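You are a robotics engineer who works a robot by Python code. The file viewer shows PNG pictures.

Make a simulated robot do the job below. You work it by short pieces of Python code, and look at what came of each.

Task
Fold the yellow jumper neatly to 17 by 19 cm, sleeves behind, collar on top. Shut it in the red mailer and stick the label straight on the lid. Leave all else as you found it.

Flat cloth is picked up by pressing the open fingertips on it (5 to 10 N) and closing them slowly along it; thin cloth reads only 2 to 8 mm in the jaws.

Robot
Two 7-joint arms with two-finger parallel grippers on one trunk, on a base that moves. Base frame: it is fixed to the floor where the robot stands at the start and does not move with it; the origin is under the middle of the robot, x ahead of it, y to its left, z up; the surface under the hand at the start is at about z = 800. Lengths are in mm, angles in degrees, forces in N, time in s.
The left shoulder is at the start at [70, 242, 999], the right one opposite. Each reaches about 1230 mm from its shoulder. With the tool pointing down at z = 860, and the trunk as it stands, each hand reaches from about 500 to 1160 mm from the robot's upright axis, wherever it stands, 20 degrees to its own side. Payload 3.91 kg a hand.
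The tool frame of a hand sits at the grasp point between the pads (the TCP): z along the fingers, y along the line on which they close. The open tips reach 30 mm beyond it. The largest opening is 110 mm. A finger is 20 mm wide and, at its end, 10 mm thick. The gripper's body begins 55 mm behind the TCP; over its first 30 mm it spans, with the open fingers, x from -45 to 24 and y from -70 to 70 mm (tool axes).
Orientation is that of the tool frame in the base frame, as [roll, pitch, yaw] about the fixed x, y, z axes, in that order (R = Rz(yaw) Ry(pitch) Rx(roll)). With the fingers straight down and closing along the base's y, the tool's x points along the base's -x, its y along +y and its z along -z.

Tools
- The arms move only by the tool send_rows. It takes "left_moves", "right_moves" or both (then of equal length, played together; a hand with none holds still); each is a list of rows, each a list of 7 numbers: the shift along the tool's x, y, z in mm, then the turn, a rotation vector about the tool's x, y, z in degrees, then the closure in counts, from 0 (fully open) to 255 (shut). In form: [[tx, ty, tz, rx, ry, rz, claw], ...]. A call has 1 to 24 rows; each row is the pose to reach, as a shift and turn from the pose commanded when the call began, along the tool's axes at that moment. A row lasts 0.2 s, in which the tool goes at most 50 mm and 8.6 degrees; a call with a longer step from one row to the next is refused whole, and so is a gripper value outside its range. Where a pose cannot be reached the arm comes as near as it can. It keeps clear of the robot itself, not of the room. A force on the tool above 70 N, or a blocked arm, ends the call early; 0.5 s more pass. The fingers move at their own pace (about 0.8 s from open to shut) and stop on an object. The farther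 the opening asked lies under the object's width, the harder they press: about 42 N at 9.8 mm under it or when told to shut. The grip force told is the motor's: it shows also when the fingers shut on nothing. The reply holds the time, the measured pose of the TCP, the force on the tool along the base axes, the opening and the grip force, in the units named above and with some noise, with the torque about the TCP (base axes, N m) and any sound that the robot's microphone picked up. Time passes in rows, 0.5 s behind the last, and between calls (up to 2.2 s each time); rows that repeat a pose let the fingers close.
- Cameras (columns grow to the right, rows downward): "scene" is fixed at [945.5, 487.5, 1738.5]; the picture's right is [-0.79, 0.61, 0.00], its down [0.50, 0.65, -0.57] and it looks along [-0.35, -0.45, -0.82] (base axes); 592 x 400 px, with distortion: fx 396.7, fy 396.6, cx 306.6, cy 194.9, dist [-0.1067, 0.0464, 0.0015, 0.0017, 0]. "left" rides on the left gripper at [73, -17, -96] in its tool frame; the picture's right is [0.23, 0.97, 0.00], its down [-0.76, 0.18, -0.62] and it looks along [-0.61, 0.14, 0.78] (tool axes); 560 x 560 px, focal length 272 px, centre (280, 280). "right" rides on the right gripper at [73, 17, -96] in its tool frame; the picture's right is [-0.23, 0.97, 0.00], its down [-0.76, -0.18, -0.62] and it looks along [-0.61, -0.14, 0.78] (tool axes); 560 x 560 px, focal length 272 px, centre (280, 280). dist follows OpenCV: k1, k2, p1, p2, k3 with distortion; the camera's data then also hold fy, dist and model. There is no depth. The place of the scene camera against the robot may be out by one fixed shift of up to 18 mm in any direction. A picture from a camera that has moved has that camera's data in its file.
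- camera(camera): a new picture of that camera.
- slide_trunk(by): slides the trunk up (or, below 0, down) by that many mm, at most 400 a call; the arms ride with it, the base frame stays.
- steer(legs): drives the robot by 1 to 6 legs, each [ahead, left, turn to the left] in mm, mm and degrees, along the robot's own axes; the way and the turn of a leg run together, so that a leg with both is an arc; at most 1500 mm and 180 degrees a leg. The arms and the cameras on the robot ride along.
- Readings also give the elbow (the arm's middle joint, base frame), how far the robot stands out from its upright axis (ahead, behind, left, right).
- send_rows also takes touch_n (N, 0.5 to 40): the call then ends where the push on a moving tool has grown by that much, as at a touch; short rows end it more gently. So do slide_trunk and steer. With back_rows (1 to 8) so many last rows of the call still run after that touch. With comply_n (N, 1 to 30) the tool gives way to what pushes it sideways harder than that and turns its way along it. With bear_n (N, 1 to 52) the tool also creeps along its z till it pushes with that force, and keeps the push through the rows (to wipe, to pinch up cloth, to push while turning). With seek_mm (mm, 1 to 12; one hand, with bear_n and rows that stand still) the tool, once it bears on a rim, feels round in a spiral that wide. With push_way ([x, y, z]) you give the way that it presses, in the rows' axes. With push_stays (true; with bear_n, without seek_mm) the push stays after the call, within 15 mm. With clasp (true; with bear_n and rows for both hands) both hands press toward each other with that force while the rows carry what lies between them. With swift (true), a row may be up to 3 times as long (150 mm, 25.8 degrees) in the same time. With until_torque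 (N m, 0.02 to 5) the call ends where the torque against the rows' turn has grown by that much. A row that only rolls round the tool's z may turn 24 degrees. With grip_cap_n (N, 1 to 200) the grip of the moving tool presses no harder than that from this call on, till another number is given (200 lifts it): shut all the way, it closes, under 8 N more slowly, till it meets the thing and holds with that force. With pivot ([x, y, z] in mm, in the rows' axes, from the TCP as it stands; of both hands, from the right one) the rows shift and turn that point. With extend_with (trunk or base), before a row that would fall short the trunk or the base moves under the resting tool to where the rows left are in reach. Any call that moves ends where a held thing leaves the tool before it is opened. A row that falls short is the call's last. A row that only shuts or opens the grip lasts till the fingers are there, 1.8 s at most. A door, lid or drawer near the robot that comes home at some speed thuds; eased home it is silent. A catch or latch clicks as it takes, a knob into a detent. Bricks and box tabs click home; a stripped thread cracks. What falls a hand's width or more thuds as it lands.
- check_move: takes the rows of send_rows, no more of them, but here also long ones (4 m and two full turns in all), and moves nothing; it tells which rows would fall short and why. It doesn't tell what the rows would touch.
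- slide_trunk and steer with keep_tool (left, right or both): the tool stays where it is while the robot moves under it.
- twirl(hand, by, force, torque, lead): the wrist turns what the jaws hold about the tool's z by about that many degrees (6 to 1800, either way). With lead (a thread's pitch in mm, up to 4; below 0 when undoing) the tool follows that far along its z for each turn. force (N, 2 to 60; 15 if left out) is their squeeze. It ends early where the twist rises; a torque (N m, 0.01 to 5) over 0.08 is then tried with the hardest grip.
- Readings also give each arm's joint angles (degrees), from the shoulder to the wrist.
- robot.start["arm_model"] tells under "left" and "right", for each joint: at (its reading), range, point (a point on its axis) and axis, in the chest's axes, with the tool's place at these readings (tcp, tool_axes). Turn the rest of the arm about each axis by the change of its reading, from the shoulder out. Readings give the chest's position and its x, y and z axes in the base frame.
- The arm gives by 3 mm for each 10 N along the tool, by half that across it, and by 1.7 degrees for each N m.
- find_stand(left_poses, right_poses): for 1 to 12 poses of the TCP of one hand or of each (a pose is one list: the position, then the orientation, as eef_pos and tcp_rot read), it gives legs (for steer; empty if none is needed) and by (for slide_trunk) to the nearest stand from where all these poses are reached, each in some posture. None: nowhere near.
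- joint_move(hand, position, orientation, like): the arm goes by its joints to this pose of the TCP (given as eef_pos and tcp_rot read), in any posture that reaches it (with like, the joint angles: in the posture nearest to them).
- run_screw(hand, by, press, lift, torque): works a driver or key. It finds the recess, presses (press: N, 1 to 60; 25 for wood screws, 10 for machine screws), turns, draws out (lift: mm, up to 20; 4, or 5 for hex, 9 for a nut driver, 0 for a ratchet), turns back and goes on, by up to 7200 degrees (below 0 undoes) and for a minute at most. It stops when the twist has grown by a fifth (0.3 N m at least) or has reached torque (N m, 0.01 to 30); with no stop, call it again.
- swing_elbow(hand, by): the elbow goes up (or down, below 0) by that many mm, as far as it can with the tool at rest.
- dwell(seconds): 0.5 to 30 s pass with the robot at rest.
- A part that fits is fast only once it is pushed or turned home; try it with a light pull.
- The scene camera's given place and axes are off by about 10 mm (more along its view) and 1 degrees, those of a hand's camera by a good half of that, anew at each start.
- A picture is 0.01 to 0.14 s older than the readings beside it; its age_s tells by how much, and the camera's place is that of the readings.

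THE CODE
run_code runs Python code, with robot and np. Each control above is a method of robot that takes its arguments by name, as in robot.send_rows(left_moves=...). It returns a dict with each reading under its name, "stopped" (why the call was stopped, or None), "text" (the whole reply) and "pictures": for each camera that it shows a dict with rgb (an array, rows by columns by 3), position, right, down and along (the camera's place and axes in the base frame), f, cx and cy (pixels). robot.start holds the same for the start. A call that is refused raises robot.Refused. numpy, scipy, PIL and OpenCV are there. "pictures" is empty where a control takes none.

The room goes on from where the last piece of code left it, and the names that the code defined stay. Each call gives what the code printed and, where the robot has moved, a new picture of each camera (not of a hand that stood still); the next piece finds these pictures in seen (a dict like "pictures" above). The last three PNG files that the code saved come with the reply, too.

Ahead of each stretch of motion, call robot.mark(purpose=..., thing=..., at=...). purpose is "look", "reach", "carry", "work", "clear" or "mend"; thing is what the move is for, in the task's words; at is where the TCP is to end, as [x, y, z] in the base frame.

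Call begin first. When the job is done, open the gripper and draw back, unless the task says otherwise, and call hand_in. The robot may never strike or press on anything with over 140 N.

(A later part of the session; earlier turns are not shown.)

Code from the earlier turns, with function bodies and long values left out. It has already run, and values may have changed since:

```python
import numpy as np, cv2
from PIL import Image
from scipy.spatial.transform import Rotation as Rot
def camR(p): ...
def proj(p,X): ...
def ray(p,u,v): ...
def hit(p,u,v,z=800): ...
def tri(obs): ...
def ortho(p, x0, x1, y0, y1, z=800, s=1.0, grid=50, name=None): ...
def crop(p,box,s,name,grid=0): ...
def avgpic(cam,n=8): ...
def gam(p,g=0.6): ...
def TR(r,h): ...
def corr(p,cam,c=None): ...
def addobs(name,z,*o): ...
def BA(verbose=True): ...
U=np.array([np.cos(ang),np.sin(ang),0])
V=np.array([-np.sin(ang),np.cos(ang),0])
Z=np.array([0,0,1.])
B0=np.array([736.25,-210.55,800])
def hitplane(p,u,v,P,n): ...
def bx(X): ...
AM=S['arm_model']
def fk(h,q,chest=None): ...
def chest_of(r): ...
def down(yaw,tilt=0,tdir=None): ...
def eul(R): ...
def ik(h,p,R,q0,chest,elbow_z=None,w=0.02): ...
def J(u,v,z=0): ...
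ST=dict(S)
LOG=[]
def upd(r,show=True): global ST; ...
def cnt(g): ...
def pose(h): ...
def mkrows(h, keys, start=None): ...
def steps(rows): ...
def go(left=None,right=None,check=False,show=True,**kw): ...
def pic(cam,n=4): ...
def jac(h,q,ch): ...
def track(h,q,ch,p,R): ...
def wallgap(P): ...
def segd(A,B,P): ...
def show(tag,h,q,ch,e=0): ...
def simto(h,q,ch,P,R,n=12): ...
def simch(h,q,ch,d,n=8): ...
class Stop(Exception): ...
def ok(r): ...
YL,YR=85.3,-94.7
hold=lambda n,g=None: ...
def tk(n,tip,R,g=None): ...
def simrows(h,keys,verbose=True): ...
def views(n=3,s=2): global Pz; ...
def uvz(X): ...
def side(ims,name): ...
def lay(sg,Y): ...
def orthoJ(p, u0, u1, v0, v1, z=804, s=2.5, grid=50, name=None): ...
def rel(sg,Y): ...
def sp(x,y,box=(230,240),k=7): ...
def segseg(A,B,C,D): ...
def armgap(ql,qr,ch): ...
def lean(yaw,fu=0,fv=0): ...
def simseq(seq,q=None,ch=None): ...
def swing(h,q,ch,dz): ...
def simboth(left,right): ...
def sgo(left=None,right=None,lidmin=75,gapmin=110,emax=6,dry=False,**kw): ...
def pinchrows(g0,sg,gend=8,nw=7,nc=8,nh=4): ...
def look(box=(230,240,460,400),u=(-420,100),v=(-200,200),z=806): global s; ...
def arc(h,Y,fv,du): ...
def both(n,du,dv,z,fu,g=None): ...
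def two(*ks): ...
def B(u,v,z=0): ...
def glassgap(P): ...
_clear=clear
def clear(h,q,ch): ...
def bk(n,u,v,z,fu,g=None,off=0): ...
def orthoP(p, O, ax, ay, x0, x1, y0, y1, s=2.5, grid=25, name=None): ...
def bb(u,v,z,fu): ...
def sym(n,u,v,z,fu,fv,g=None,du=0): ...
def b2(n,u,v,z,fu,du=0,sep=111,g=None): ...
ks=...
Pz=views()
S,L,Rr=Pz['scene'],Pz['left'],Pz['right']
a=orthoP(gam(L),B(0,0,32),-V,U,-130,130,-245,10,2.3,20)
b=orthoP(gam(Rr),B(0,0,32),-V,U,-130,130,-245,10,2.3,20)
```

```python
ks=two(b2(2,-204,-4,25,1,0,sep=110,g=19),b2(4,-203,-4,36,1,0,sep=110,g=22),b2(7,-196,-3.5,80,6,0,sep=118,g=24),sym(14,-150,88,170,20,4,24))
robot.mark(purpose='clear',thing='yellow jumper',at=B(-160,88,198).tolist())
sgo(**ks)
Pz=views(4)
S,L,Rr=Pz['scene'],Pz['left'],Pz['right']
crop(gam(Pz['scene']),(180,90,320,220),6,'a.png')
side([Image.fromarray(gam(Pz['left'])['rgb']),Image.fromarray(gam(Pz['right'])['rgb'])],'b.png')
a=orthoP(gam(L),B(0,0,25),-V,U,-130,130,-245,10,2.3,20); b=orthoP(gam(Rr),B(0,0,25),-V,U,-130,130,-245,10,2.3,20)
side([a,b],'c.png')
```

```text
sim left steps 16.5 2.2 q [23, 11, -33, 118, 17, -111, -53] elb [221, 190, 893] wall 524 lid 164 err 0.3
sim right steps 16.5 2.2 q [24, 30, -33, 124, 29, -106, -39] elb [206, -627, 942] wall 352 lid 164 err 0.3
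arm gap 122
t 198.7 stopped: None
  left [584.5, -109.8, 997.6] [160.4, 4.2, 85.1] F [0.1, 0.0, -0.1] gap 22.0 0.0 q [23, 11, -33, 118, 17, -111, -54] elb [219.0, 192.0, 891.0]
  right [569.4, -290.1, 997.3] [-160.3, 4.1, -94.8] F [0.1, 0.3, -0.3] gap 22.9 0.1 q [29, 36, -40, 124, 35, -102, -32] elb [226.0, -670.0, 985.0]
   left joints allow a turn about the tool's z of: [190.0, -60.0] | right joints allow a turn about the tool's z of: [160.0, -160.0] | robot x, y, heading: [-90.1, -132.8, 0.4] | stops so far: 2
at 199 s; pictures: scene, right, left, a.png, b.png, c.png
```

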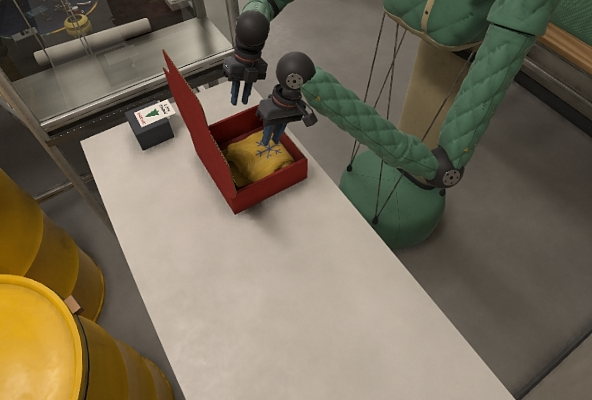

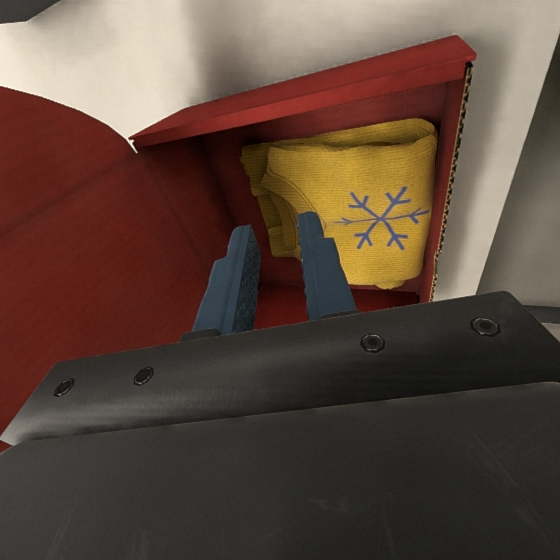

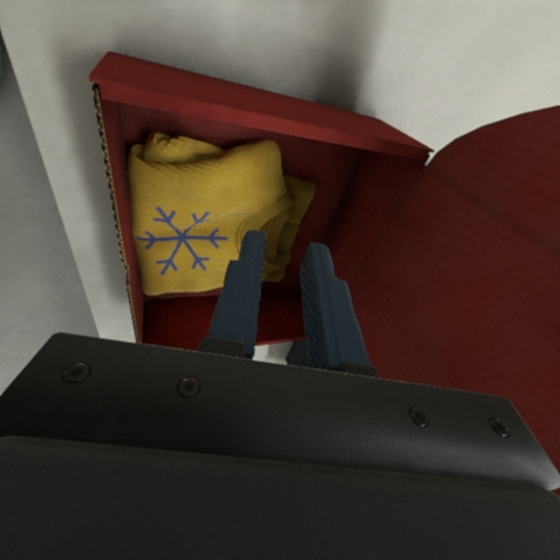

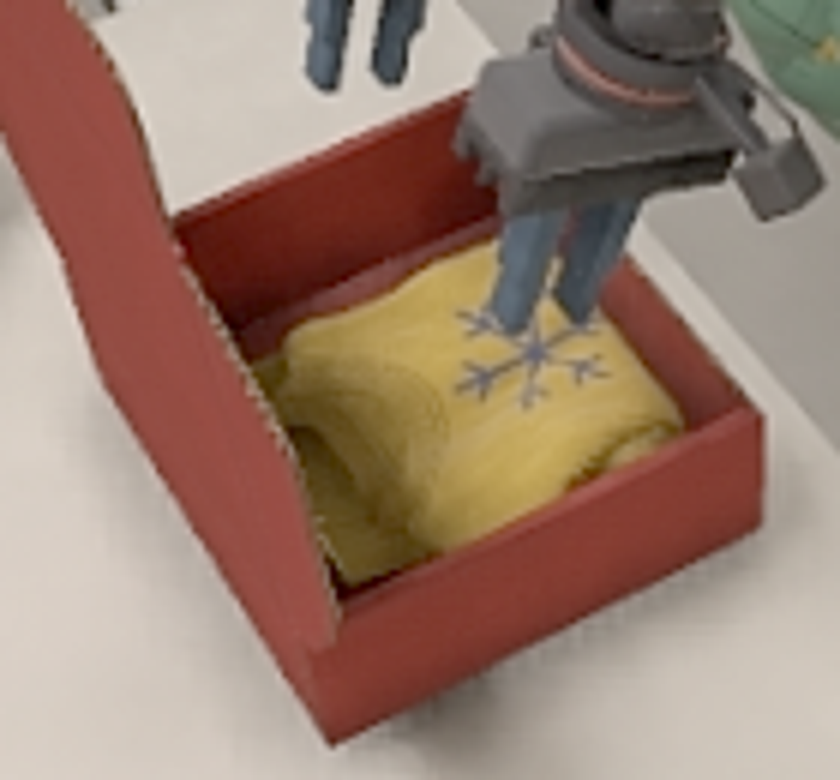

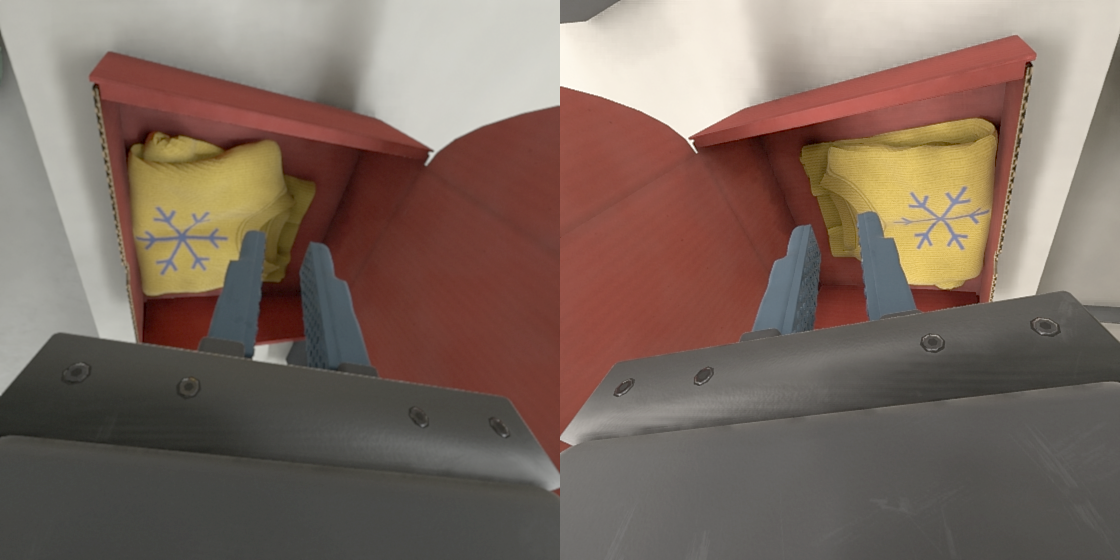

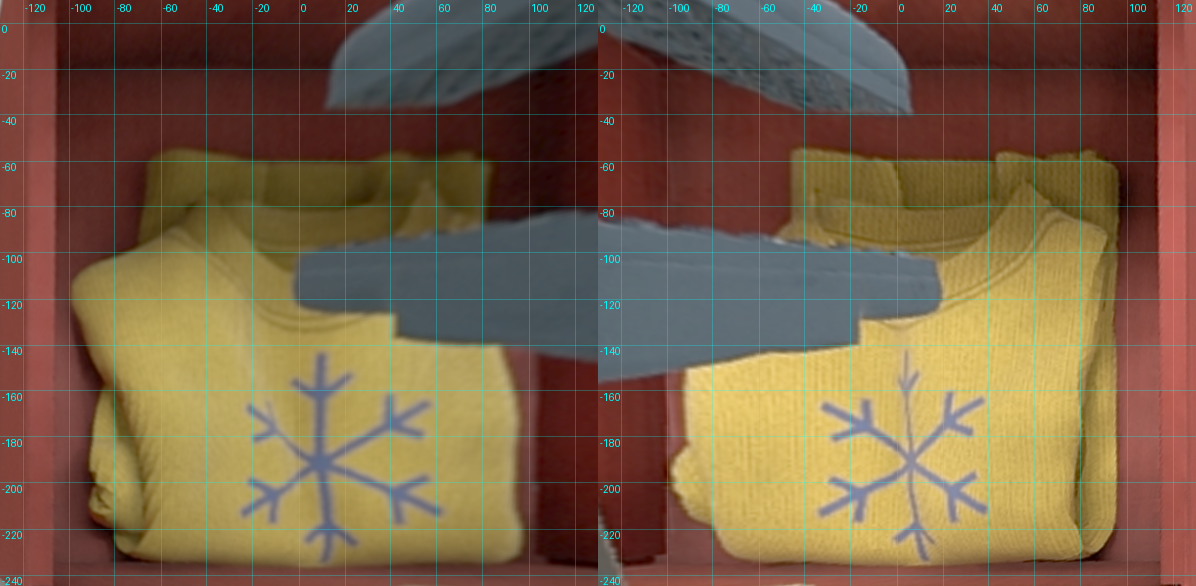

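```python
print([ (r.get('t'),list(r.get('pictures',{}).keys())) for r in LOG[-3:]])
Pz=views(8); S,L,Rr=Pz['scene'],Pz['left'],Pz['right']
crop(gam(L),(110,115,330,310),5,'a.png',10)
crop(gam(Rr),(230,105,450,300),5,'b.png',10)
print('camL',np.round(bx(L['position'])),'camR',np.round(bx(Rr['position'])))
ims=[orthoP(gam(p),B(0,0,z),-V,U,-130,130,-245,-20,1.6,20) for p,z in ((L,35),(S,35),(Rr,35))]
side(ims,'c.png')
```

```text
[(190.1, []), (195.0, []), (198.7, [])]
camL [-209.  172.  273.] camR [-208. -170.  278.]
at 199 s; pictures: a.png, b.png, c.png
```

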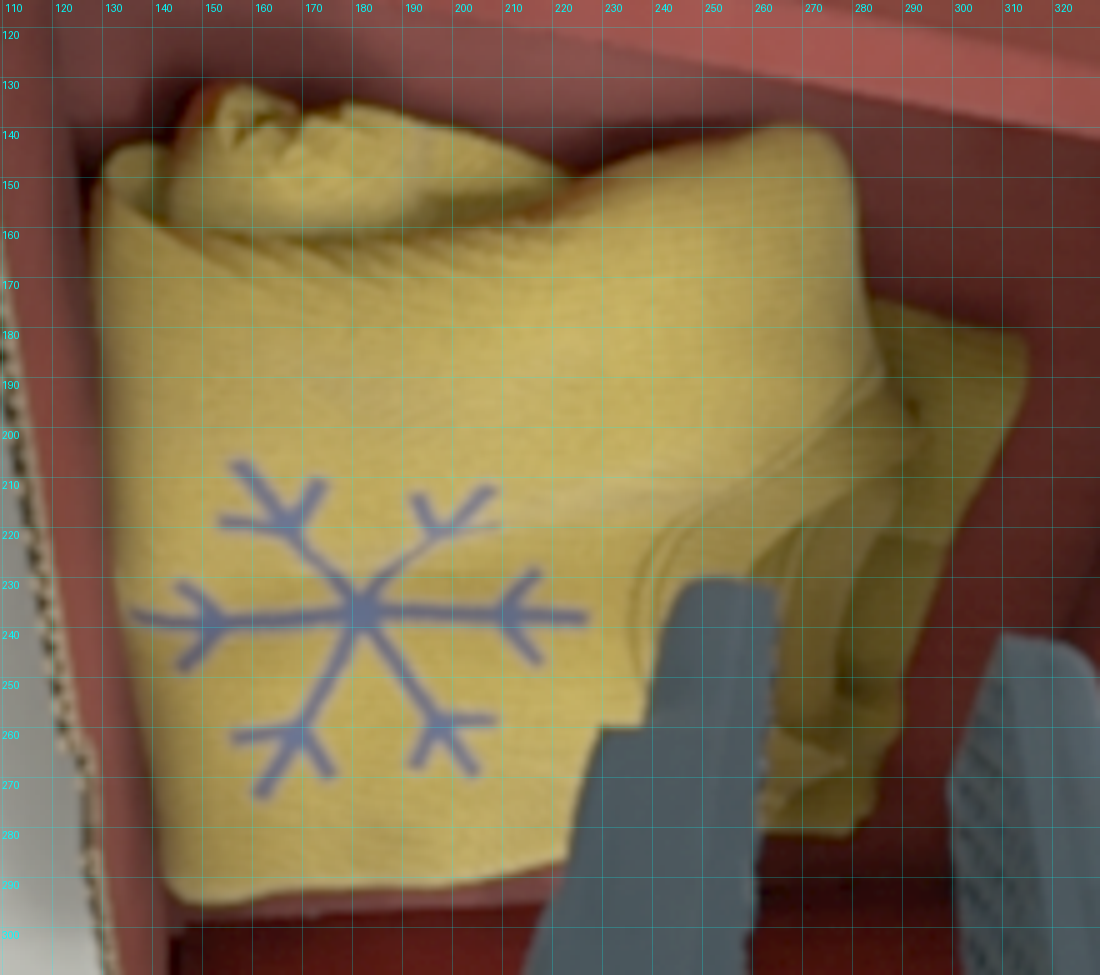

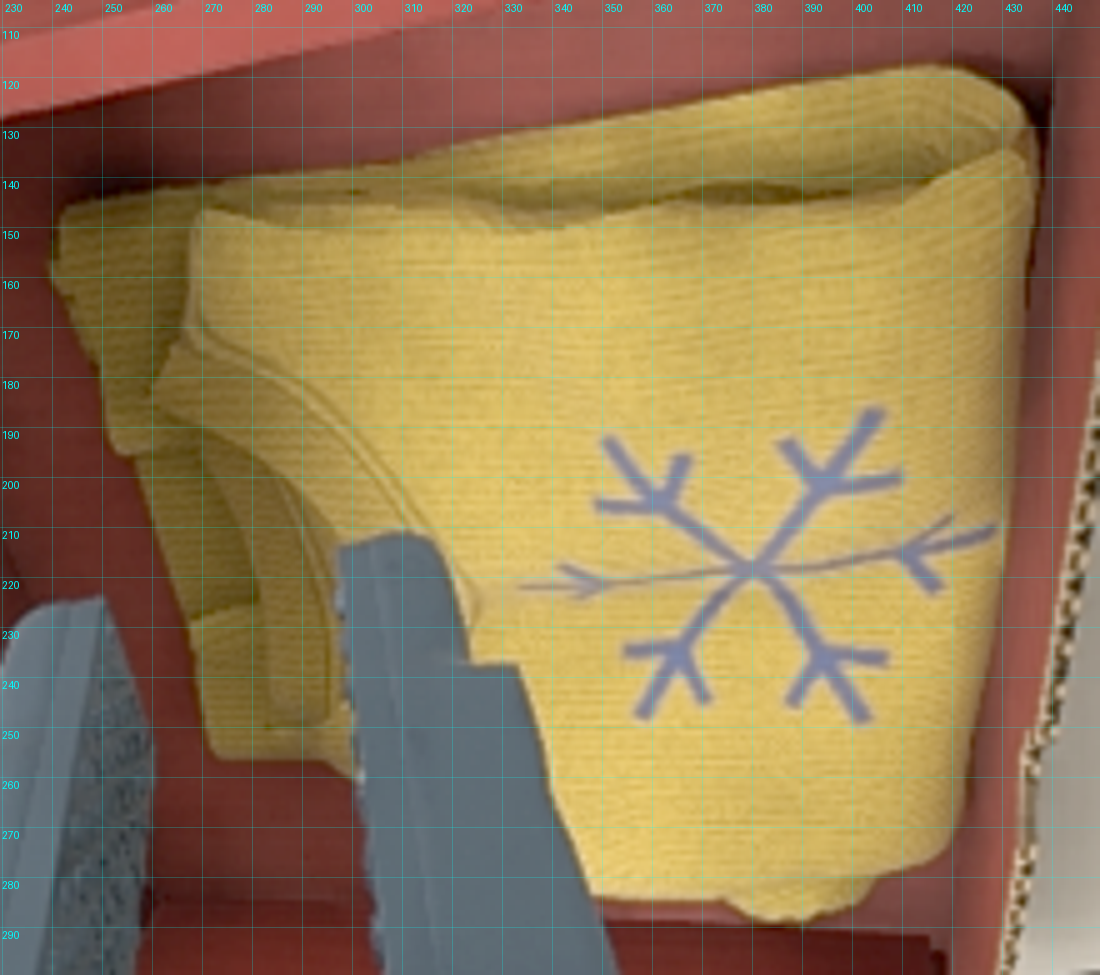

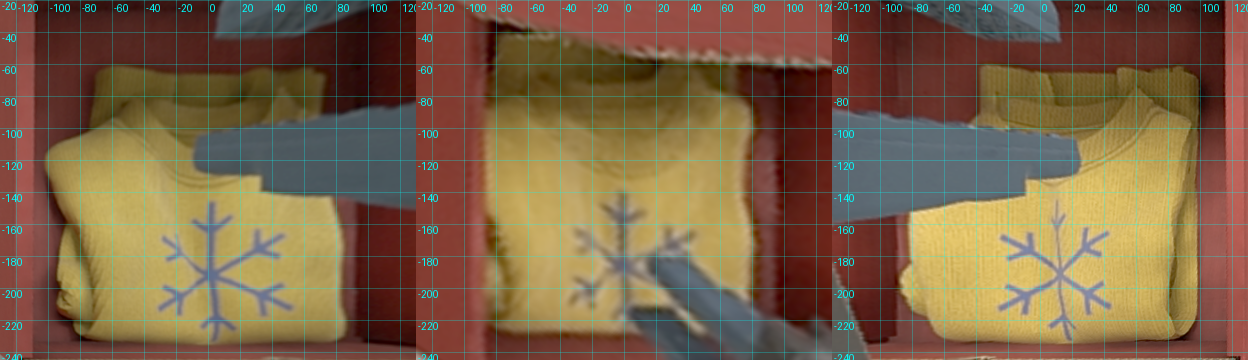

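```python
def camat(h,r,pnow):
    p0,R0=pose(h); R1=Rot.from_euler('xyz',r[h+'_tcp_rot'],degrees=True).as_matrix(); p1=np.array(r[h+'_eef_pos'])
    q=dict(pnow); M=R1@R0.T
    q['position']=p1+M@(np.array(pnow['position'])-p0)
    for k in ('right','down','along'): q[k]=M@np.array(pnow[k])
    return q
L0=camat('left',LOG[-2],L); R0c=camat('right',LOG[-2],Rr)
for n,o in (('flake',[(L,181.5,237),(Rr,380,219)]),('bunch',[(L,158,134),(Rr,392,287)]),('hemL',[(L,314,184),(Rr,273,255)]),('hemR',[(L,281,280),(Rr,242,147)]),
            ('shL',[(L,272,141),(L0,481,205)]),('shR',[(Rr,270,147),(R0c,58,219)]),('neckR',[(Rr,260,182),(L,278,267)]),('noseR',[(L,146,293),(Rr,431,133)]),('noseL',[(L,131,150),(Rr,417,275)]),('nose mid',[(L,135,237),(Rr,429,211)])):
    X,e=tri(o); print(n,np.round(bx(X)),e)
for z in (6,12,18): print(z,[np.round(bx(hit(Rr,u,v,800+z))).tolist() for u,v in ((243,145),(310,136),(360,126),(415,117),(438,140))])
```

```text
flake [-191.   -7.   28.] [array([0.5, 0. ]), array([ 0.5, -0. ])]
bunch [-207.   91.   28.] [array([3.8, 0.6]), array([2.4, 0.1])]
hemL [-48.  56.   9.] [array([1.1, 0.4]), array([ 0.9, -0.3])]
hemR [-54. -91.  13.] [array([-1.2, -0.4]), array([-1.7,  0.6])]
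shL [-110.   94.    9.] [array([ 0.1, -0.5]), array([-0.4,  0.7])]
shR [-88. -89.  16.] [array([-0.2, -0.9]), array([1. , 1.4])]
neckR [-69. -57.  23.] [array([-0.2,  0.1]), array([-0.2, -0. ])]
noseR [-229.  -84.   32.] [array([ 1.2, -0.1]), array([ 2. , -0.2])]
noseL [-230.   74.   23.] [array([-0.3, -0. ]), array([-0.2, -0. ])]
nose mid [-235.  -11.   24.] [array([ 0.5, -0. ]), array([0.6, 0. ])]
6 [[-54.0, -91.0, 6.0], [-127.0, -89.0, 6.0], [-173.0, -90.0, 6.0], [-217.0, -90.0, 6.0], [-236.0, -69.0, 6.0]]
12 [[-57.0, -93.0, 12.0], [-129.0, -91.0, 12.0], [-174.0, -92.0, 12.0], [-217.0, -92.0, 12.0], [-235.0, -71.0, 12.0]]
18 [[-61.0, -95.0, 18.0], [-130.0, -93.0, 18.0], [-175.0, -94.0, 18.0], [-216.0, -93.0, 18.0], [-235.0, -73.0, 18.0]]
at 199 s; pictures: none, as the robot has not moved
```

```python
def tkk(n,uL,vL,uR,vR,z,fu,fv,g=None):
    return (tk(n,B(uL,vL,z),lean(YL,fu,fv),g), tk(n,B(uR,vR,z),lean(YR,fu,-fv),g))
for fu,fv in ((1,8),(2,5)):
    ks=two(tkk(5,-158,104,-145,-106,95,fu+4,fv-2,80),tkk(8,-159,108,-145,-109,40,fu,fv,80),tkk(11,-159,108,-145,-109,8.5,fu,fv,80),tkk(13,-159,101,-145,-98,8.5,fu,fv),tkk(19,-159,82,-145,-97,8.5,fu,fv),tkk(20,-159,82,-145,-97,8.5,fu,fv))
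    sgo(**ks,dry=True)
for h in ('left','right'): print(h,[j['range'] for j in robot.start['arm_model'][h]['joints']] if 'joints' in robot.start['arm_model'][h] else robot.start['arm_model'][h])
```

```text
sim left steps 19.9 4.6 q [30, 16, -51, 100, 28, -111, -43] elb [264, 233, 927] wall 508 lid 165 err 1.4
sim right steps 19.9 4.7 q [29, 31, -48, 105, 36, -107, -37] elb [240, -631, 962] wall 357 lid 151 err 0.3
arm gap 118
sim left steps 19.9 3.9 q [26, 14, -44, 101, 23, -110, -48] elb [234, 213, 904] wall 520 lid 165 err 1.1
sim right steps 19.9 3.9 q [28, 32, -47, 106, 37, -104, -37] elb [230, -637, 960] wall 354 lid 151 err 0.3
arm gap 141
left {'at': [121.25, 70.3, -107.39, 105.71, 102.81, -98.65, 34.8], 'range': [[-66.0, 170.0], [-23.0, 147.0], [-147.0, 147.0], [2.0, 144.0], [-164.0, 164.0], [-115.0, 115.0], [-172.0, 172.0]], 'point': [[61.3, 153.3, 1.7], [61.3, 240.0, 1.9], [107.8, 392.7, 31.0], [250.5, 736.9, 107.2], [399.3, 677.1, 141.5], [674.0, 485.3, 196.1], [674.9, 485.6, 141.1]], 'axis': [[0.0, -1.0, -0.0025], [-0.5262, -0.0022, 0.8504], [-0.2866, -0.941, -0.1797], [0.2628, 0.1032, -0.9593], [-0.8093, 0.565, -0.161], [-0.5706, -0.8211, -0.0135], [-0.0165, -0.005, 0.9999]], 'slides': [False, False, False, False, False, False, False], 'tcp': [677.1, 486.2, 6.2], 'tool_axes': [[-0.9999, 0.0, -0.0165], [-0.0001, 1.0, 0.005], [0.0165, 0.005, -0.9999]]}
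right {'at': [100.36, 36.05, -83.44, 116.16, -77.21, 97.43, -98.6], 'range': [[-66.0, 170.0], [-23.0, 147.0], [-147.0, 147.0], [2.0, 144.0], [-164.0, 164.0], [-115.0, 115.0], [-172.0, 172.0]], 'point': [[61.3, -158.4, 0.9], [61.3, -245.0, 0.7], [190.1, -340.6, 25.1], [511.2, -533.7, 90.6], [570.0, -383.6, 120.8], [619.5, -50.9, 166.6], [620.4, -50.7, 111.6]], 'axis': [[0.0, -1.0, -0.0025], [0.1885, 0.0025, -0.9821], [0.7941, -0.5888, 0.1509], [-0.2533, -0.0948, 0.9627], [0.1458, 0.9801, 0.1349], [-0.9887, 0.1492, -0.0154], [0.016, 0.0032, -0.9999]], 'slides': [False, False, False, False, False, False, False], 'tcp': [622.6, -50.3, -23.4], 'tool_axes': [[-0.9999, -0.0002, -0.016], [-0.0003, 1.0, 0.0032], [0.016, 0.0032, -0.9999]]}
at 199 s; pictures: none, as the robot has not moved
```

```python
def tkk(n,uL,vL,uR,vR,z,fu,fv,g=None):
    return (tk(n,B(uL,vL,z),lean(YL,fu,fv),g), tk(n,B(uR,vR,z),lean(YR,fu,-fv+1),g))
fu,fv=2,6
ks=two(tkk(5,-156,104,-144,-106,98,fu+5,fv-2,80),tkk(8,-157,108,-144,-108,42,fu,fv,80),tkk(11,-157,108,-144,-108,9,fu,fv,80),tkk(13,-157,101,-144,-99,8.5,fu,fv),tkk(19,-157,82,-144,-97,8.5,fu,fv),tkk(20,-157,82,-144,-97,8.5,fu,fv))
robot.mark(purpose='work',thing='yellow jumper',at=B(-158,79,38).tolist())
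sgo(**ks)
Pz=views(4); S,L,Rr=Pz['scene'],Pz['left'],Pz['right']
crop(gam(Pz['scene']),(180,90,320,220),6,'a.png')
side([Image.fromarray(gam(Pz['left'])['rgb']),Image.fromarray(gam(Pz['right'])['rgb'])],'b.png')
```

```text
sim left steps 20.3 3.6 q [26, 14, -45, 101, 23, -111, -48] elb [239, 214, 907] wall 516 lid 163 err 1.3
sim right steps 20.3 3.5 q [28, 32, -47, 106, 37, -104, -37] elb [231, -637, 960] wall 353 lid 150 err 0.3
arm gap 137
t 202.8 stopped: None
  left [586.3, -118.5, 837.9] [178.0, -6.4, 85.1] F [0.4, 0.6, 0.4] gap 80.1 0.2 q [30, 17, -50, 100, 28, -109, -44] elb [258.0, 239.0, 924.0]
  right [583.9, -293.0, 838.2] [-178.2, -5.0, -94.4] F [0.2, -0.1, 0.2] gap 80.1 0.0 q [30, 33, -49, 106, 39, -103, -36] elb [238.0, -645.0, 975.0]
   left joints allow a turn about the tool's z of: [150.0, -120.0] | right joints allow a turn about the tool's z of: [200.0, -150.0] | robot x, y, heading: [-90.1, -132.8, 0.4] | stops so far: 2
at 203 s; pictures: scene, right, left, a.png, b.png
```

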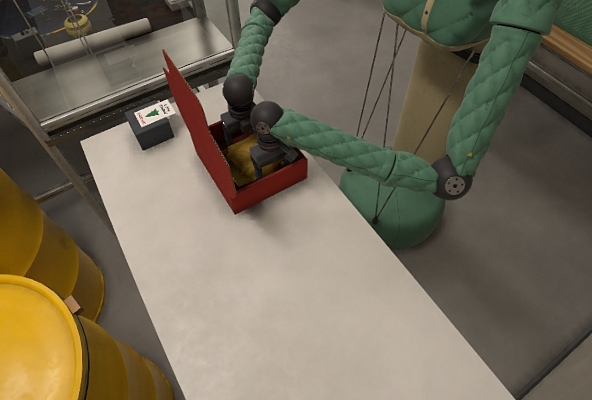

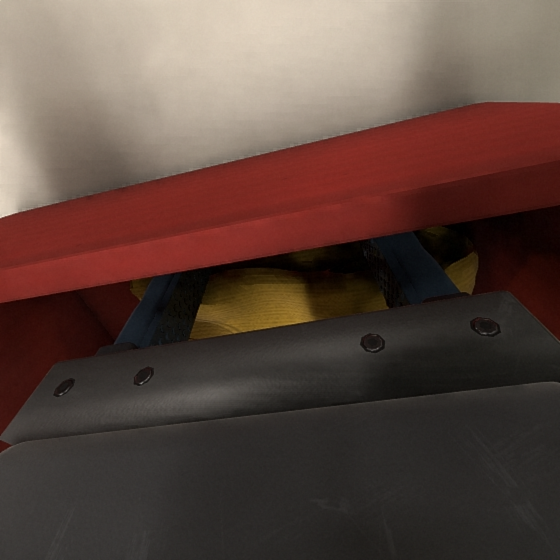

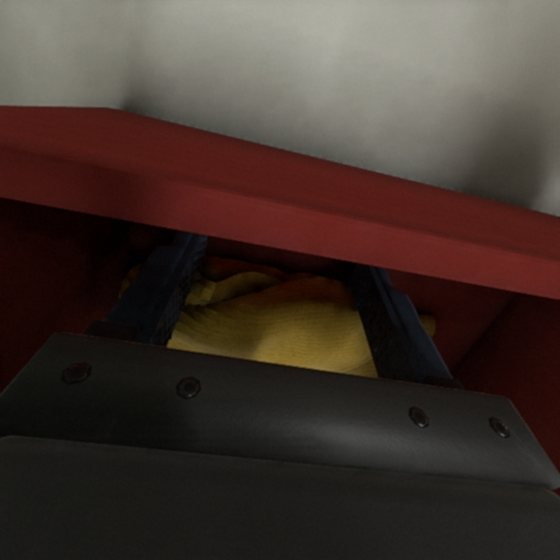

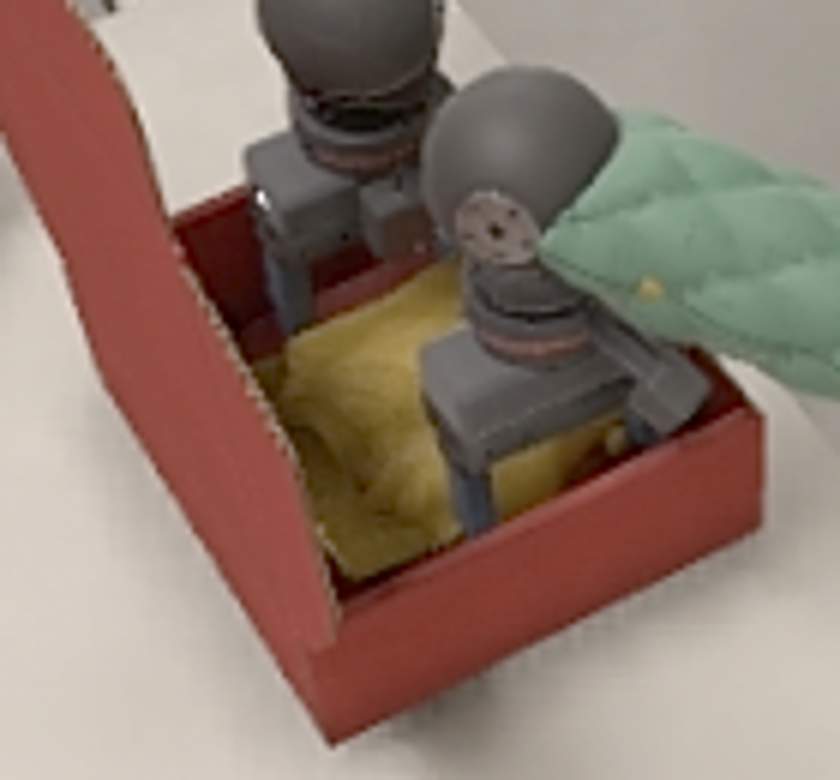

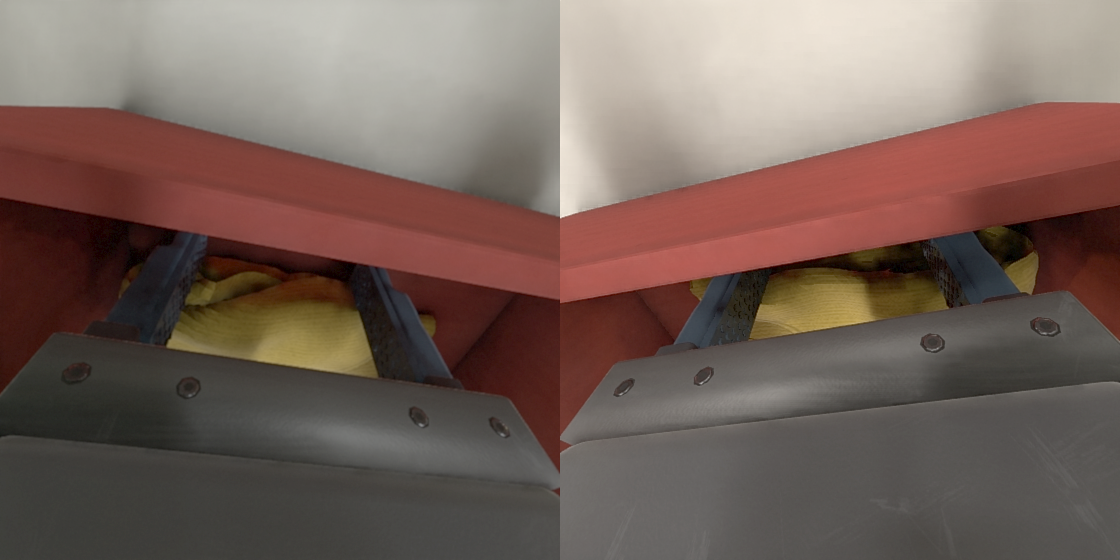

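```python
ks=two(tkk(2,-157,91,-144,-102,13,2,6),tkk(5,-156,96,-144,-104,62,4,4,80),tkk(8,-148,100,-142,-104,125,12,1,60),sym(13,-128,100,195,24,5,30))
robot.mark(purpose='clear',thing='yellow jumper',at=B(-140,100,222).tolist())
sgo(**ks)
Pz=views(6); S,L,Rr=Pz['scene'],Pz['left'],Pz['right']
crop(gam(Pz['scene']),(180,90,320,220),6,'a.png')
side([Image.fromarray(gam(Pz['left'])['rgb']),Image.fromarray(gam(Pz['right'])['rgb'])],'b.png')
a=orthoP(gam(L),B(0,0,20),-V,U,-130,130,-245,10,2.3,20); b=orthoP(gam(Rr),B(0,0,20),-V,U,-130,130,-245,10,2.3,20)
side([a,b],'c.png')
```

```text
sim left steps 22.5 3.2 q [32, 21, -42, 118, 26, -104, -42] elb [276, 276, 949] wall 521 lid 144 err 0.3
sim right steps 22.3 3.2 q [32, 39, -41, 125, 35, -98, -31] elb [242, -695, 1011] wall 338 lid 144 err 0.3
arm gap 144
t 206.5 stopped: None
  left [604.1, -99.0, 1022.5] [155.9, 5.0, 85.5] F [-0.1, 0.4, -0.4] gap 29.9 0.0 q [39, 26, -50, 118, 33, -100, -34] elb [307.0, 327.0, 997.0]
  right [587.0, -301.1, 1023.5] [-155.7, 5.0, -94.6] F [0.3, 0.3, 0.1] gap 29.9 0.1 q [32, 39, -42, 125, 35, -98, -30] elb [238.0, -695.0, 1014.0]
   left joints allow a turn about the tool's z of: [200.0, -140.0] | right joints allow a turn about the tool's z of: [170.0, -160.0] | the right forearm leant on something, up to 15 N | robot x, y, heading: [-90.1, -132.8, 0.4] | stops so far: 2
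Traceback (most recent call last):
  File "code91", line 3, in <module>
    sgo(**ks)
    ~~~^^^^^^
  File "code35", line 22, in sgo
    return ok(go(left=left,right=right,**kw))
  File "code13", line 4, in ok
    if r.get('stopped') or 'leant' in r['text']: raise Stop(r['text'])
                                                 ^^^^^^^^^^^^^^^^^^^^^
Stop: t: 206.5
left_eef_pos: [604.1, -99.0, 1022.5]
left_tcp_rot: [155.9, 5.0, 85.5]
left_contact_force: [-0.1, 0.4, -0.4]
left_torque: [-0.06, -0.04, -0.02]
left_finger_gap: 29.9
left_gripper_force: 0.0
left_joint angles: [38.9, 26.5, -50.4, 118.5, 32.6, -99.7, -33.5]
left_elbow: [307.0, 327.0, 997.0]
right_eef_pos: [587.0, -301.1, 1023.5]
right_tcp_rot: [-155.7, 5.0, -94.6]
right_contact_force: [0.3, 0.3, 0.1]
right_torque: [-0.02, 0.03, -0.03]
right_finger_gap: 29.9
right_gripper_force: 0.1
right_joint angles: [32.0, 38.9, -41.6, 124.9, 35.3, -98.2, -30.5]
right_elbow: [238.0, -695.0, 1014.0]
left joints allow a turn about the tool's z of: [200.0, -140.0]
right joints allow a turn about the tool's z of: [170.0, -160.0]
the right forearm leant on something, up to 15 N
trunk travel left (down, up): [-815.0, 125.0]
robot x, y, heading: [-90.1, -132.8, 0.4]
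stands out: [730.0, 270.0, 550.0, 660.0]
chest position: [-79.7, -133.2, 1368.4]
chest axes: [[0.9999, 0.0065, -0.0078], [-0.0065, 1.0, -0.0003], [0.0078, 0.0004, 1.0]]
stops so far: 2
at 207 s; pictures: scene, right, left
```

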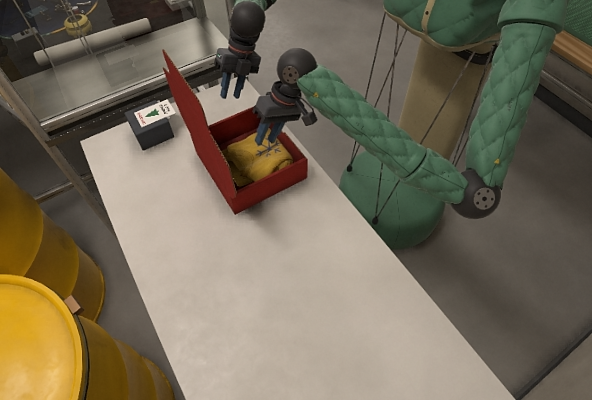

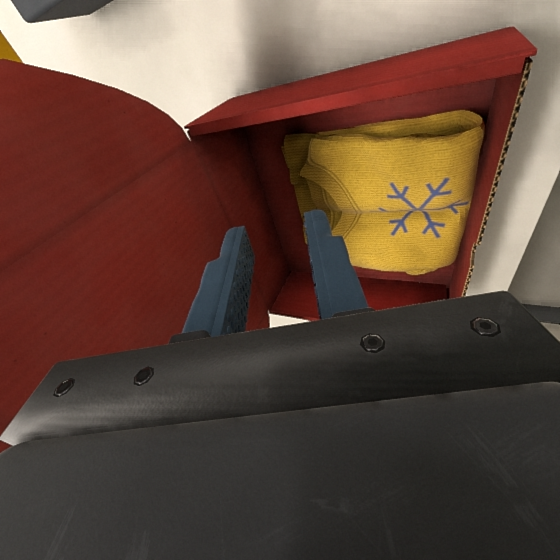

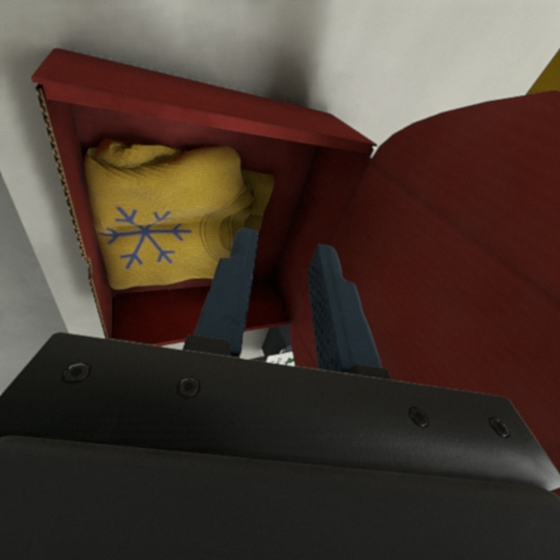

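```python
Pz=views(8); S,L,Rr=Pz['scene'],Pz['left'],Pz['right']
ch=chest_of(ST); t,R_,p=fk('right',np.array(ST['right_joint angles']),ch)
print('elbow',np.round(bx(p[3])),'wrist',np.round(bx(p[5])),'shoulder',np.round(bx(p[1])))
print('px',proj(S,p[3]),proj(S,p[5]))
crop(gam(S,0.6),(100,0,340,150),4.5,'a.png',20)
for z in (600,700,800,900,1000,1100): print(z,[np.round(bx(hit(S,u,v,z))).astype(int).tolist() for u,v in ((244,60),(236,58),(226,5))])
crop(gam(S,0.6),(0,0,592,400),2,'b.png')
a=orthoP(gam(L),B(0,0,20),-V,U,-130,130,-245,10,2.3,20); b=orthoP(gam(Rr),B(0,0,20),-V,U,-130,130,-245,10,2.3,20)
side([a,b],'c.png')
```

```text
elbow [-454. -524.  213.] wrist [-226. -120.  401.] shoulder [-737. -228.  569.]
px [[258.76651893  -8.39395085]] [[248.99718513  14.53834502]]
600 [[-441, -716, -200], [-416, -750, -200], [-579, -1198, -200]]
700 [[-389, -591, -100], [-367, -622, -100], [-516, -1031, -100]]
800 [[-338, -466, 0], [-318, -494, 0], [-452, -864, 0]]
900 [[-287, -340, 100], [-269, -366, 100], [-389, -696, 100]]
1000 [[-236, -215, 200], [-220, -237, 200], [-325, -529, 200]]
1100 [[-184, -90, 300], [-170, -109, 300], [-262, -362, 300]]
at 207 s; pictures: a.png, b.png, c.png
```

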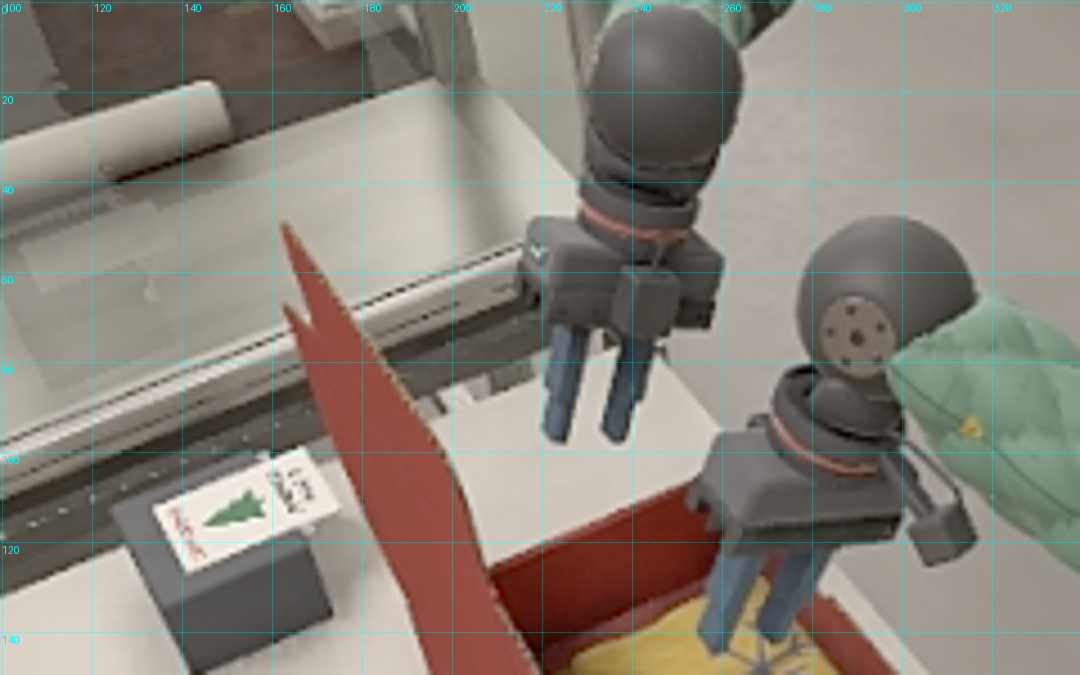

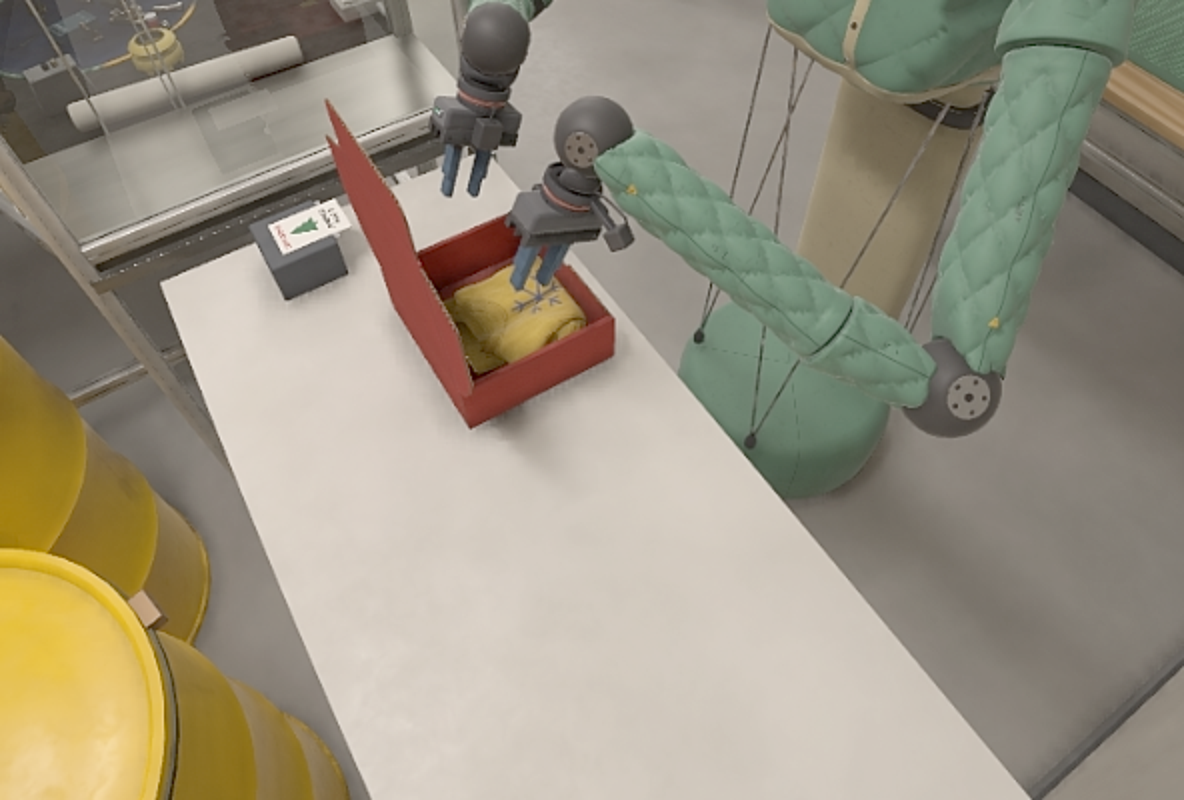

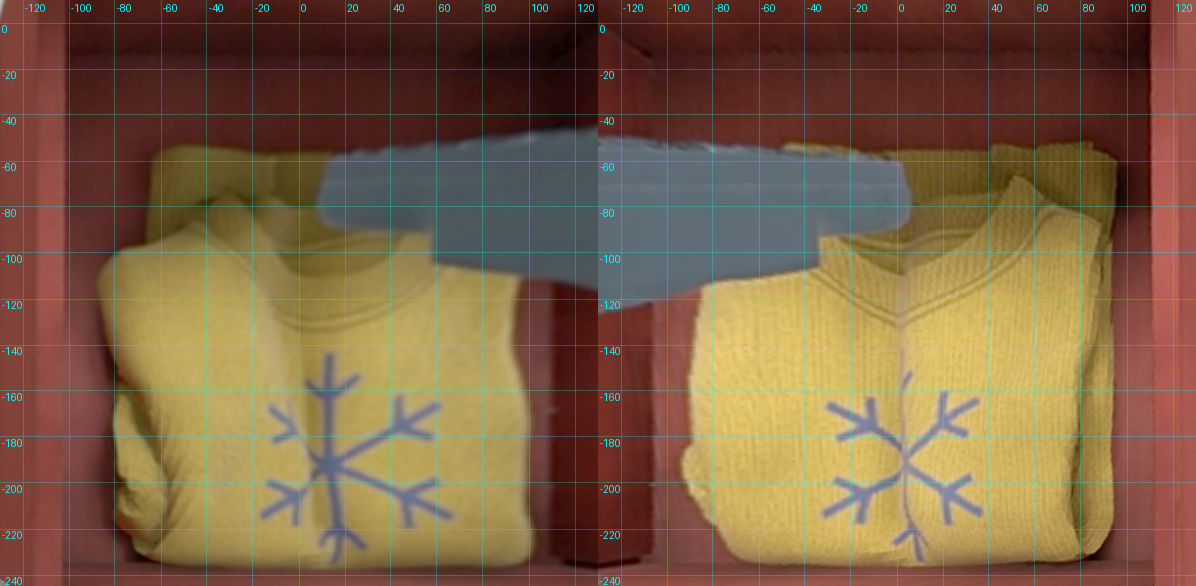

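```python
CORN=np.array([-360.,-430.])
def cabgap(pts):
    P=np.array(pts); u=(P-B0)@U; v=(P-B0)@V
    du=np.maximum(CORN[0]-u,0); dv=np.maximum(v-CORN[1],0); d=np.hypot(du,dv)
    ins=(du==0)&(dv==0); d[ins]=-np.minimum(u-CORN[0],CORN[1]-v)[ins]
    return d.min()
def armcab(h,q,ch):
    t,R,p=fk(h,q,ch); s=np.linspace(0,1,25)[:,None]
    return cabgap(np.r_[p[1]+s*(p[3]-p[1]),p[3]+s*(p[5]-p[3]),p[5]+s*(t-p[5])])
for r in LOG[-8:]:
    if 'right_joint angles' in r: print(r['t'],round(armcab('right',np.array(r['right_joint angles']),chest_of({**ST,**r}))),'leant' in r['text'])
def clear(h,q,ch):
    c=_clear(h,q,ch); c['wall']=int(min(c['wall'],armcab(h,q,ch)+30)); return c
t0=__import__('time').time(); 
for i in range(100): jac('left',np.array(ST['left_joint angles']),ch)
print(__import__('time').time()-t0)
```

```text
177.3 126 False
181.8 121 False
185.7 100 False
190.1 87 False
195.0 135 False
198.7 55 False
202.8 51 False
206.5 37 True
0.14962983131408691
at 207 s; pictures: none, as the robot has not moved
```

```python
_AX={h:np.array([np.array(a)/np.linalg.norm(a) for a in AM[h]['axis']]) for h in ('left','right')}
_K={h:[np.array([[0,-a[2],a[1]],[a[2],0,-a[0]],[-a[1],a[0],0]]) for a in _AX[h]] for h in _AX}
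_K2={h:[k@k for k in _K[h]] for h in _K}; _PT={h:np.array(AM[h]['point']) for h in _AX}; I3=np.eye(3)
def fk2(h,q,chest):
    m=AM[h]; c,A=chest; R=A.T; t=np.array(c,float); pts=np.zeros((7,3)); ax=np.zeros((7,3)); d=np.radians(np.array(q)-m['at'])
    for i in range(7):
        p=_PT[h][i]; pts[i]=R@p+t; ax[i]=R@_AX[h][i]
        R=R@(I3+np.sin(d[i])*_K[h][i]+(1-np.cos(d[i]))*_K2[h][i]); t=pts[i]-R@p
    return R@np.array(m['tcp'])+t,R@np.array(m['tool_axes']).T,pts,ax
def fk(h,q,chest=None): return fk2(h,q,chest if chest is not None else (np.zeros(3),I3))[:3]
def jac(h,q,ch):
    t,R,p,a=fk2(h,q,ch); return np.r_[np.cross(a,t-p).T*np.pi/180,a.T*5]
HG=dict(u=-2.,v=-2.3,z=92.,L=231.,W=122.5)
def lidf(th):
    t=np.radians(th); return B(HG['u'],HG['v'],HG['z']), -np.cos(t)*U+np.sin(t)*Z, -np.sin(t)*U-np.cos(t)*Z
def wing(s,th,ph,al=40,w=172,r=58,back=0,cam=1):
    H,ew,n=lidf(th); p=np.radians(ph); a=np.radians(al)
    er=s*np.cos(p)*V+np.sin(p)*n
    z=-(np.cos(a)*ew+np.sin(a)*er); x=cam*(-np.sin(a)*ew+np.cos(a)*er); R=np.c_[x,np.cross(z,x),z]
    return H+s*HG['W']*V+w*ew+r*er-back*z, R
def flappt(th,ph,s,v=0):
    H,ew,n=lidf(th); p=np.radians(ph); d=np.cos(p)*ew+np.sin(p)*n; out=np.sin(p)*ew-np.cos(p)*n
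    return H+HG['L']*ew+s*d+v*V, d, out
def mkch(dx,dy,dz,dh=0):
    c,A=chest_of(ST); b=np.r_[ST['robot x, y, heading'][:2],0] if 'robot x, y, heading' in ST else np.array([-90.1,-132.8,0])
    M=Rot.from_euler('z',dh,degrees=True).as_matrix()
    return b+M@(c-b)+[dx,dy,dz], A@M.T
def run(h,q,ch,poses,n=3):
    Q=[q]; em=0
    for P,R in poses:
        P=P-30*R[:,2]; t0,R0_,_=fk(h,q,ch); rv=Rot.from_matrix(R0_.T@R).as_rotvec()
        for s in np.linspace(0,1,n+1)[1:]:
            q,e,_=track(h,q,ch,t0+(P-t0)*s,R0_@Rot.from_rotvec(rv*s).as_matrix()); Q.append(q); em=max(em,e)
    return np.array(Q),em
def margin(h,Q):
    rg=np.array(AM[h]['range']); m=np.minimum(Q-rg[:,0],rg[:,1]-Q).min(0); return m
def ikswing(h,P,R,ch,q0):
    q=np.array(q0,float); t0,R0_,_=fk(h,q,ch); P=P-30*R[:,2]; rv=Rot.from_matrix(R0_.T@R).as_rotvec()
    q,e,_=ik(h,P,R,q,ch); return q,e
print([k for k in ST.keys()])
seqR=lambda al:[wing(-1,90,0,al,back=50),wing(-1,90,0,al),wing(-1,84,30,al),wing(-1,76,65,al),wing(-1,66,97,al),wing(-1,50,97,al),wing(-1,35,94,al)]
seqL=lambda al:[wing(1,90,0,al,back=50),wing(1,90,0,al),wing(1,84,30,al),wing(1,76,65,al),wing(1,66,97,al),wing(1,50,97,al)]
import time; t0=time.time()
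for dx,dy,dz in ((0,150,0),(0,150,120),(-100,150,0),(-100,150,120),(-200,150,120),(-100,250,120),(-200,250,120),(-200,150,0)):
    ch=mkch(dx,dy,dz)
    for h,seq in (('right',seqR(40)),('left',seqL(40))):
        best=None
        for ez in (850,900,950,1000,1050,1100,1150,1200,1250):
            P,R=seq[0]; q,e,pts=ik(h,P-30*R[:,2],R,np.array(ST[h+'_joint angles']),ch,elbow_z=ez)
            if e>2: continue
            Q,em=run(h,q,ch,seq[1:],2); m=margin(h,Q); cg=min(armcab(h,x,ch) for x in Q)
            sc=min(m.min()*3,cg-60,60)-em*3
            if best is None or sc>best[0]: best=(round(sc),ez,np.round(Q[0]).astype(int).tolist(),np.round(Q[-1]).astype(int).tolist(),np.round(m).astype(int).tolist(),round(cg),round(em,1))
        print((dx,dy,dz),h,best)
print(time.time()-t0)
```

```text
['stopped', 'text', 't', 'left_eef_pos', 'left_tcp_rot', 'left_contact_force', 'left_torque', 'left_finger_gap', 'left_gripper_force', 'left_joint angles', 'left_elbow', 'right_eef_pos', 'right_tcp_rot', 'right_contact_force', 'right_torque', 'right_finger_gap', 'right_gripper_force', 'right_joint angles', 'right_elbow', 'trunk travel left (down, up)', 'robot x, y, heading', 'stands out', 'chest position', 'chest axes', 'pictures', 'arm_model', 'the left forearm leant on something, up to 21 N', 'stops so far', 'stopped in leg 1', 'the left forearm leant on something, up to 5 N', "left joints allow a turn about the tool's z of", "right joints allow a turn about the tool's z of", 'left_mean force', 'right_mean force', 'the right forearm leant on something, up to 15 N']
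(0, 150, 0) right (0, 950, [34, 31, 4, 88, 74, -115, -66], [-19, -2, 9, 122, 11, -9, -7], [47, 14, 133, 12, 90, 0, 105], 73, np.float64(0.1))
(0, 150, 0) left (60, 1050, [49, 17, -35, 88, 75, -94, -47], [7, 4, -47, 115, -51, -61, 57], [73, 21, 100, 26, 89, 21, 115], 526, np.float64(0.1))
(0, 150, 120) right (13, 1100, [28, 31, 2, 83, 71, -108, -74], [-20, 1, 6, 109, 24, 6, -17], [46, 7, 129, 21, 93, 7, 97], 74, np.float64(0.3))
(0, 150, 120) left (59, 1250, [59, 29, -66, 84, 93, -67, -51], [17, 14, -63, 104, -53, -67, 81], [83, 35, 78, 33, 71, 39, 91], 526, np.float64(0.3))
(-100, 150, 0) right (3, 1100, [48, 37, -15, 70, 80, -105, -71], [-8, 3, 5, 113, -16, -11, 22], [58, 26, 131, 23, 84, 10, 101], 64, np.float64(0.3))
(-100, 150, 0) left (59, 1250, [75, 24, -75, 70, 107, -70, -57], [49, 19, -83, 105, -29, -82, 91], [95, 41, 63, 37, 57, 30, 81], 526, np.float64(0.2))
(-100, 150, 120) right (13, 1150, [41, 28, -2, 66, 65, -106, -82], [-9, 0, 7, 100, 17, 4, -13], [57, 10, 130, 32, 99, 9, 90], 74, np.float64(0.3))
(-100, 150, 120) left (59, 1250, [60, 19, -59, 65, 91, -74, -62], [18, 9, -54, 95, -52, -57, 77], [84, 30, 85, 44, 73, 41, 95], 526, np.float64(0.3))
(-200, 150, 120) right (13, 1250, [57, 24, -10, 39, 61, -100, -92], [2, 0, 7, 90, 6, 4, -3], [68, 16, 133, 36, 103, 15, 80], 74, np.float64(0.3))
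(-200, 150, 120) left (-1, 1250, [60, -6, -6, 36, 42, -93, -84], [8, -23, -12, 83, -58, -21, 43], [74, 0, 134, 28, 106, 22, 86], 526, np.float64(0.3))
(-100, 250, 120) right (13, 1200, [45, 35, -8, 55, 71, -105, -89], [-9, 10, 8, 98, 27, 5, -12], [57, 22, 128, 34, 93, 10, 83], 74, np.float64(0.2))
(-100, 250, 120) left (59, 1250, [61, 11, -60, 61, 87, -72, -59], [24, 2, -61, 87, -53, -63, 82], [90, 22, 83, 51, 77, 43, 90], 526, np.float64(0.3))
(-200, 250, 120) right None
(-200, 250, 120) left None
(-200, 150, 0) right (11, 1200, [65, 34, -34, 46, 87, -97, -82], [2, 11, -3, 102, -44, -16, 57], [68, 34, 112, 35, 77, 18, 90], 72, np.float64(0.2))
(-200, 150, 0) left (59, 1250, [75, 11, -64, 43, 101, -79, -70], [44, 15, -70, 94, -30, -69, 84], [95, 32, 74, 39, 63, 36, 88], 526, np.float64(0.2))
4.518483638763428
at 207 s; pictures: none, as the robot has not moved
```

```python
S=pic('scene',16)
crop(gam(S,0.7),(115,90,185,160),14,'a.png',10)
L=pic('left',8); Rr=pic('right',8)
side([crop(gam(L),(240,315,320,375),8,None,10),crop(gam(Rr),(0,0,130,60),5,None,10)],'b.png')
for u,v in ((545,97),(590,135),(555,45),(590,75)): print((u,v),[np.round(hit(S,u,v,z)).astype(int).tolist() for z in (0,400)])
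```

```text
(545, 97) [[-1543, -100, 0], [-974, 36, 400]]
(590, 135) [[-1475, 276, 0], [-921, 326, 400]]
(555, 45) [[-2142, -389, 0], [-1436, -187, 400]]
(590, 75) [[-2034, -35, 0], [-1352, 87, 400]]
at 207 s; pictures: a.png, b.png
```

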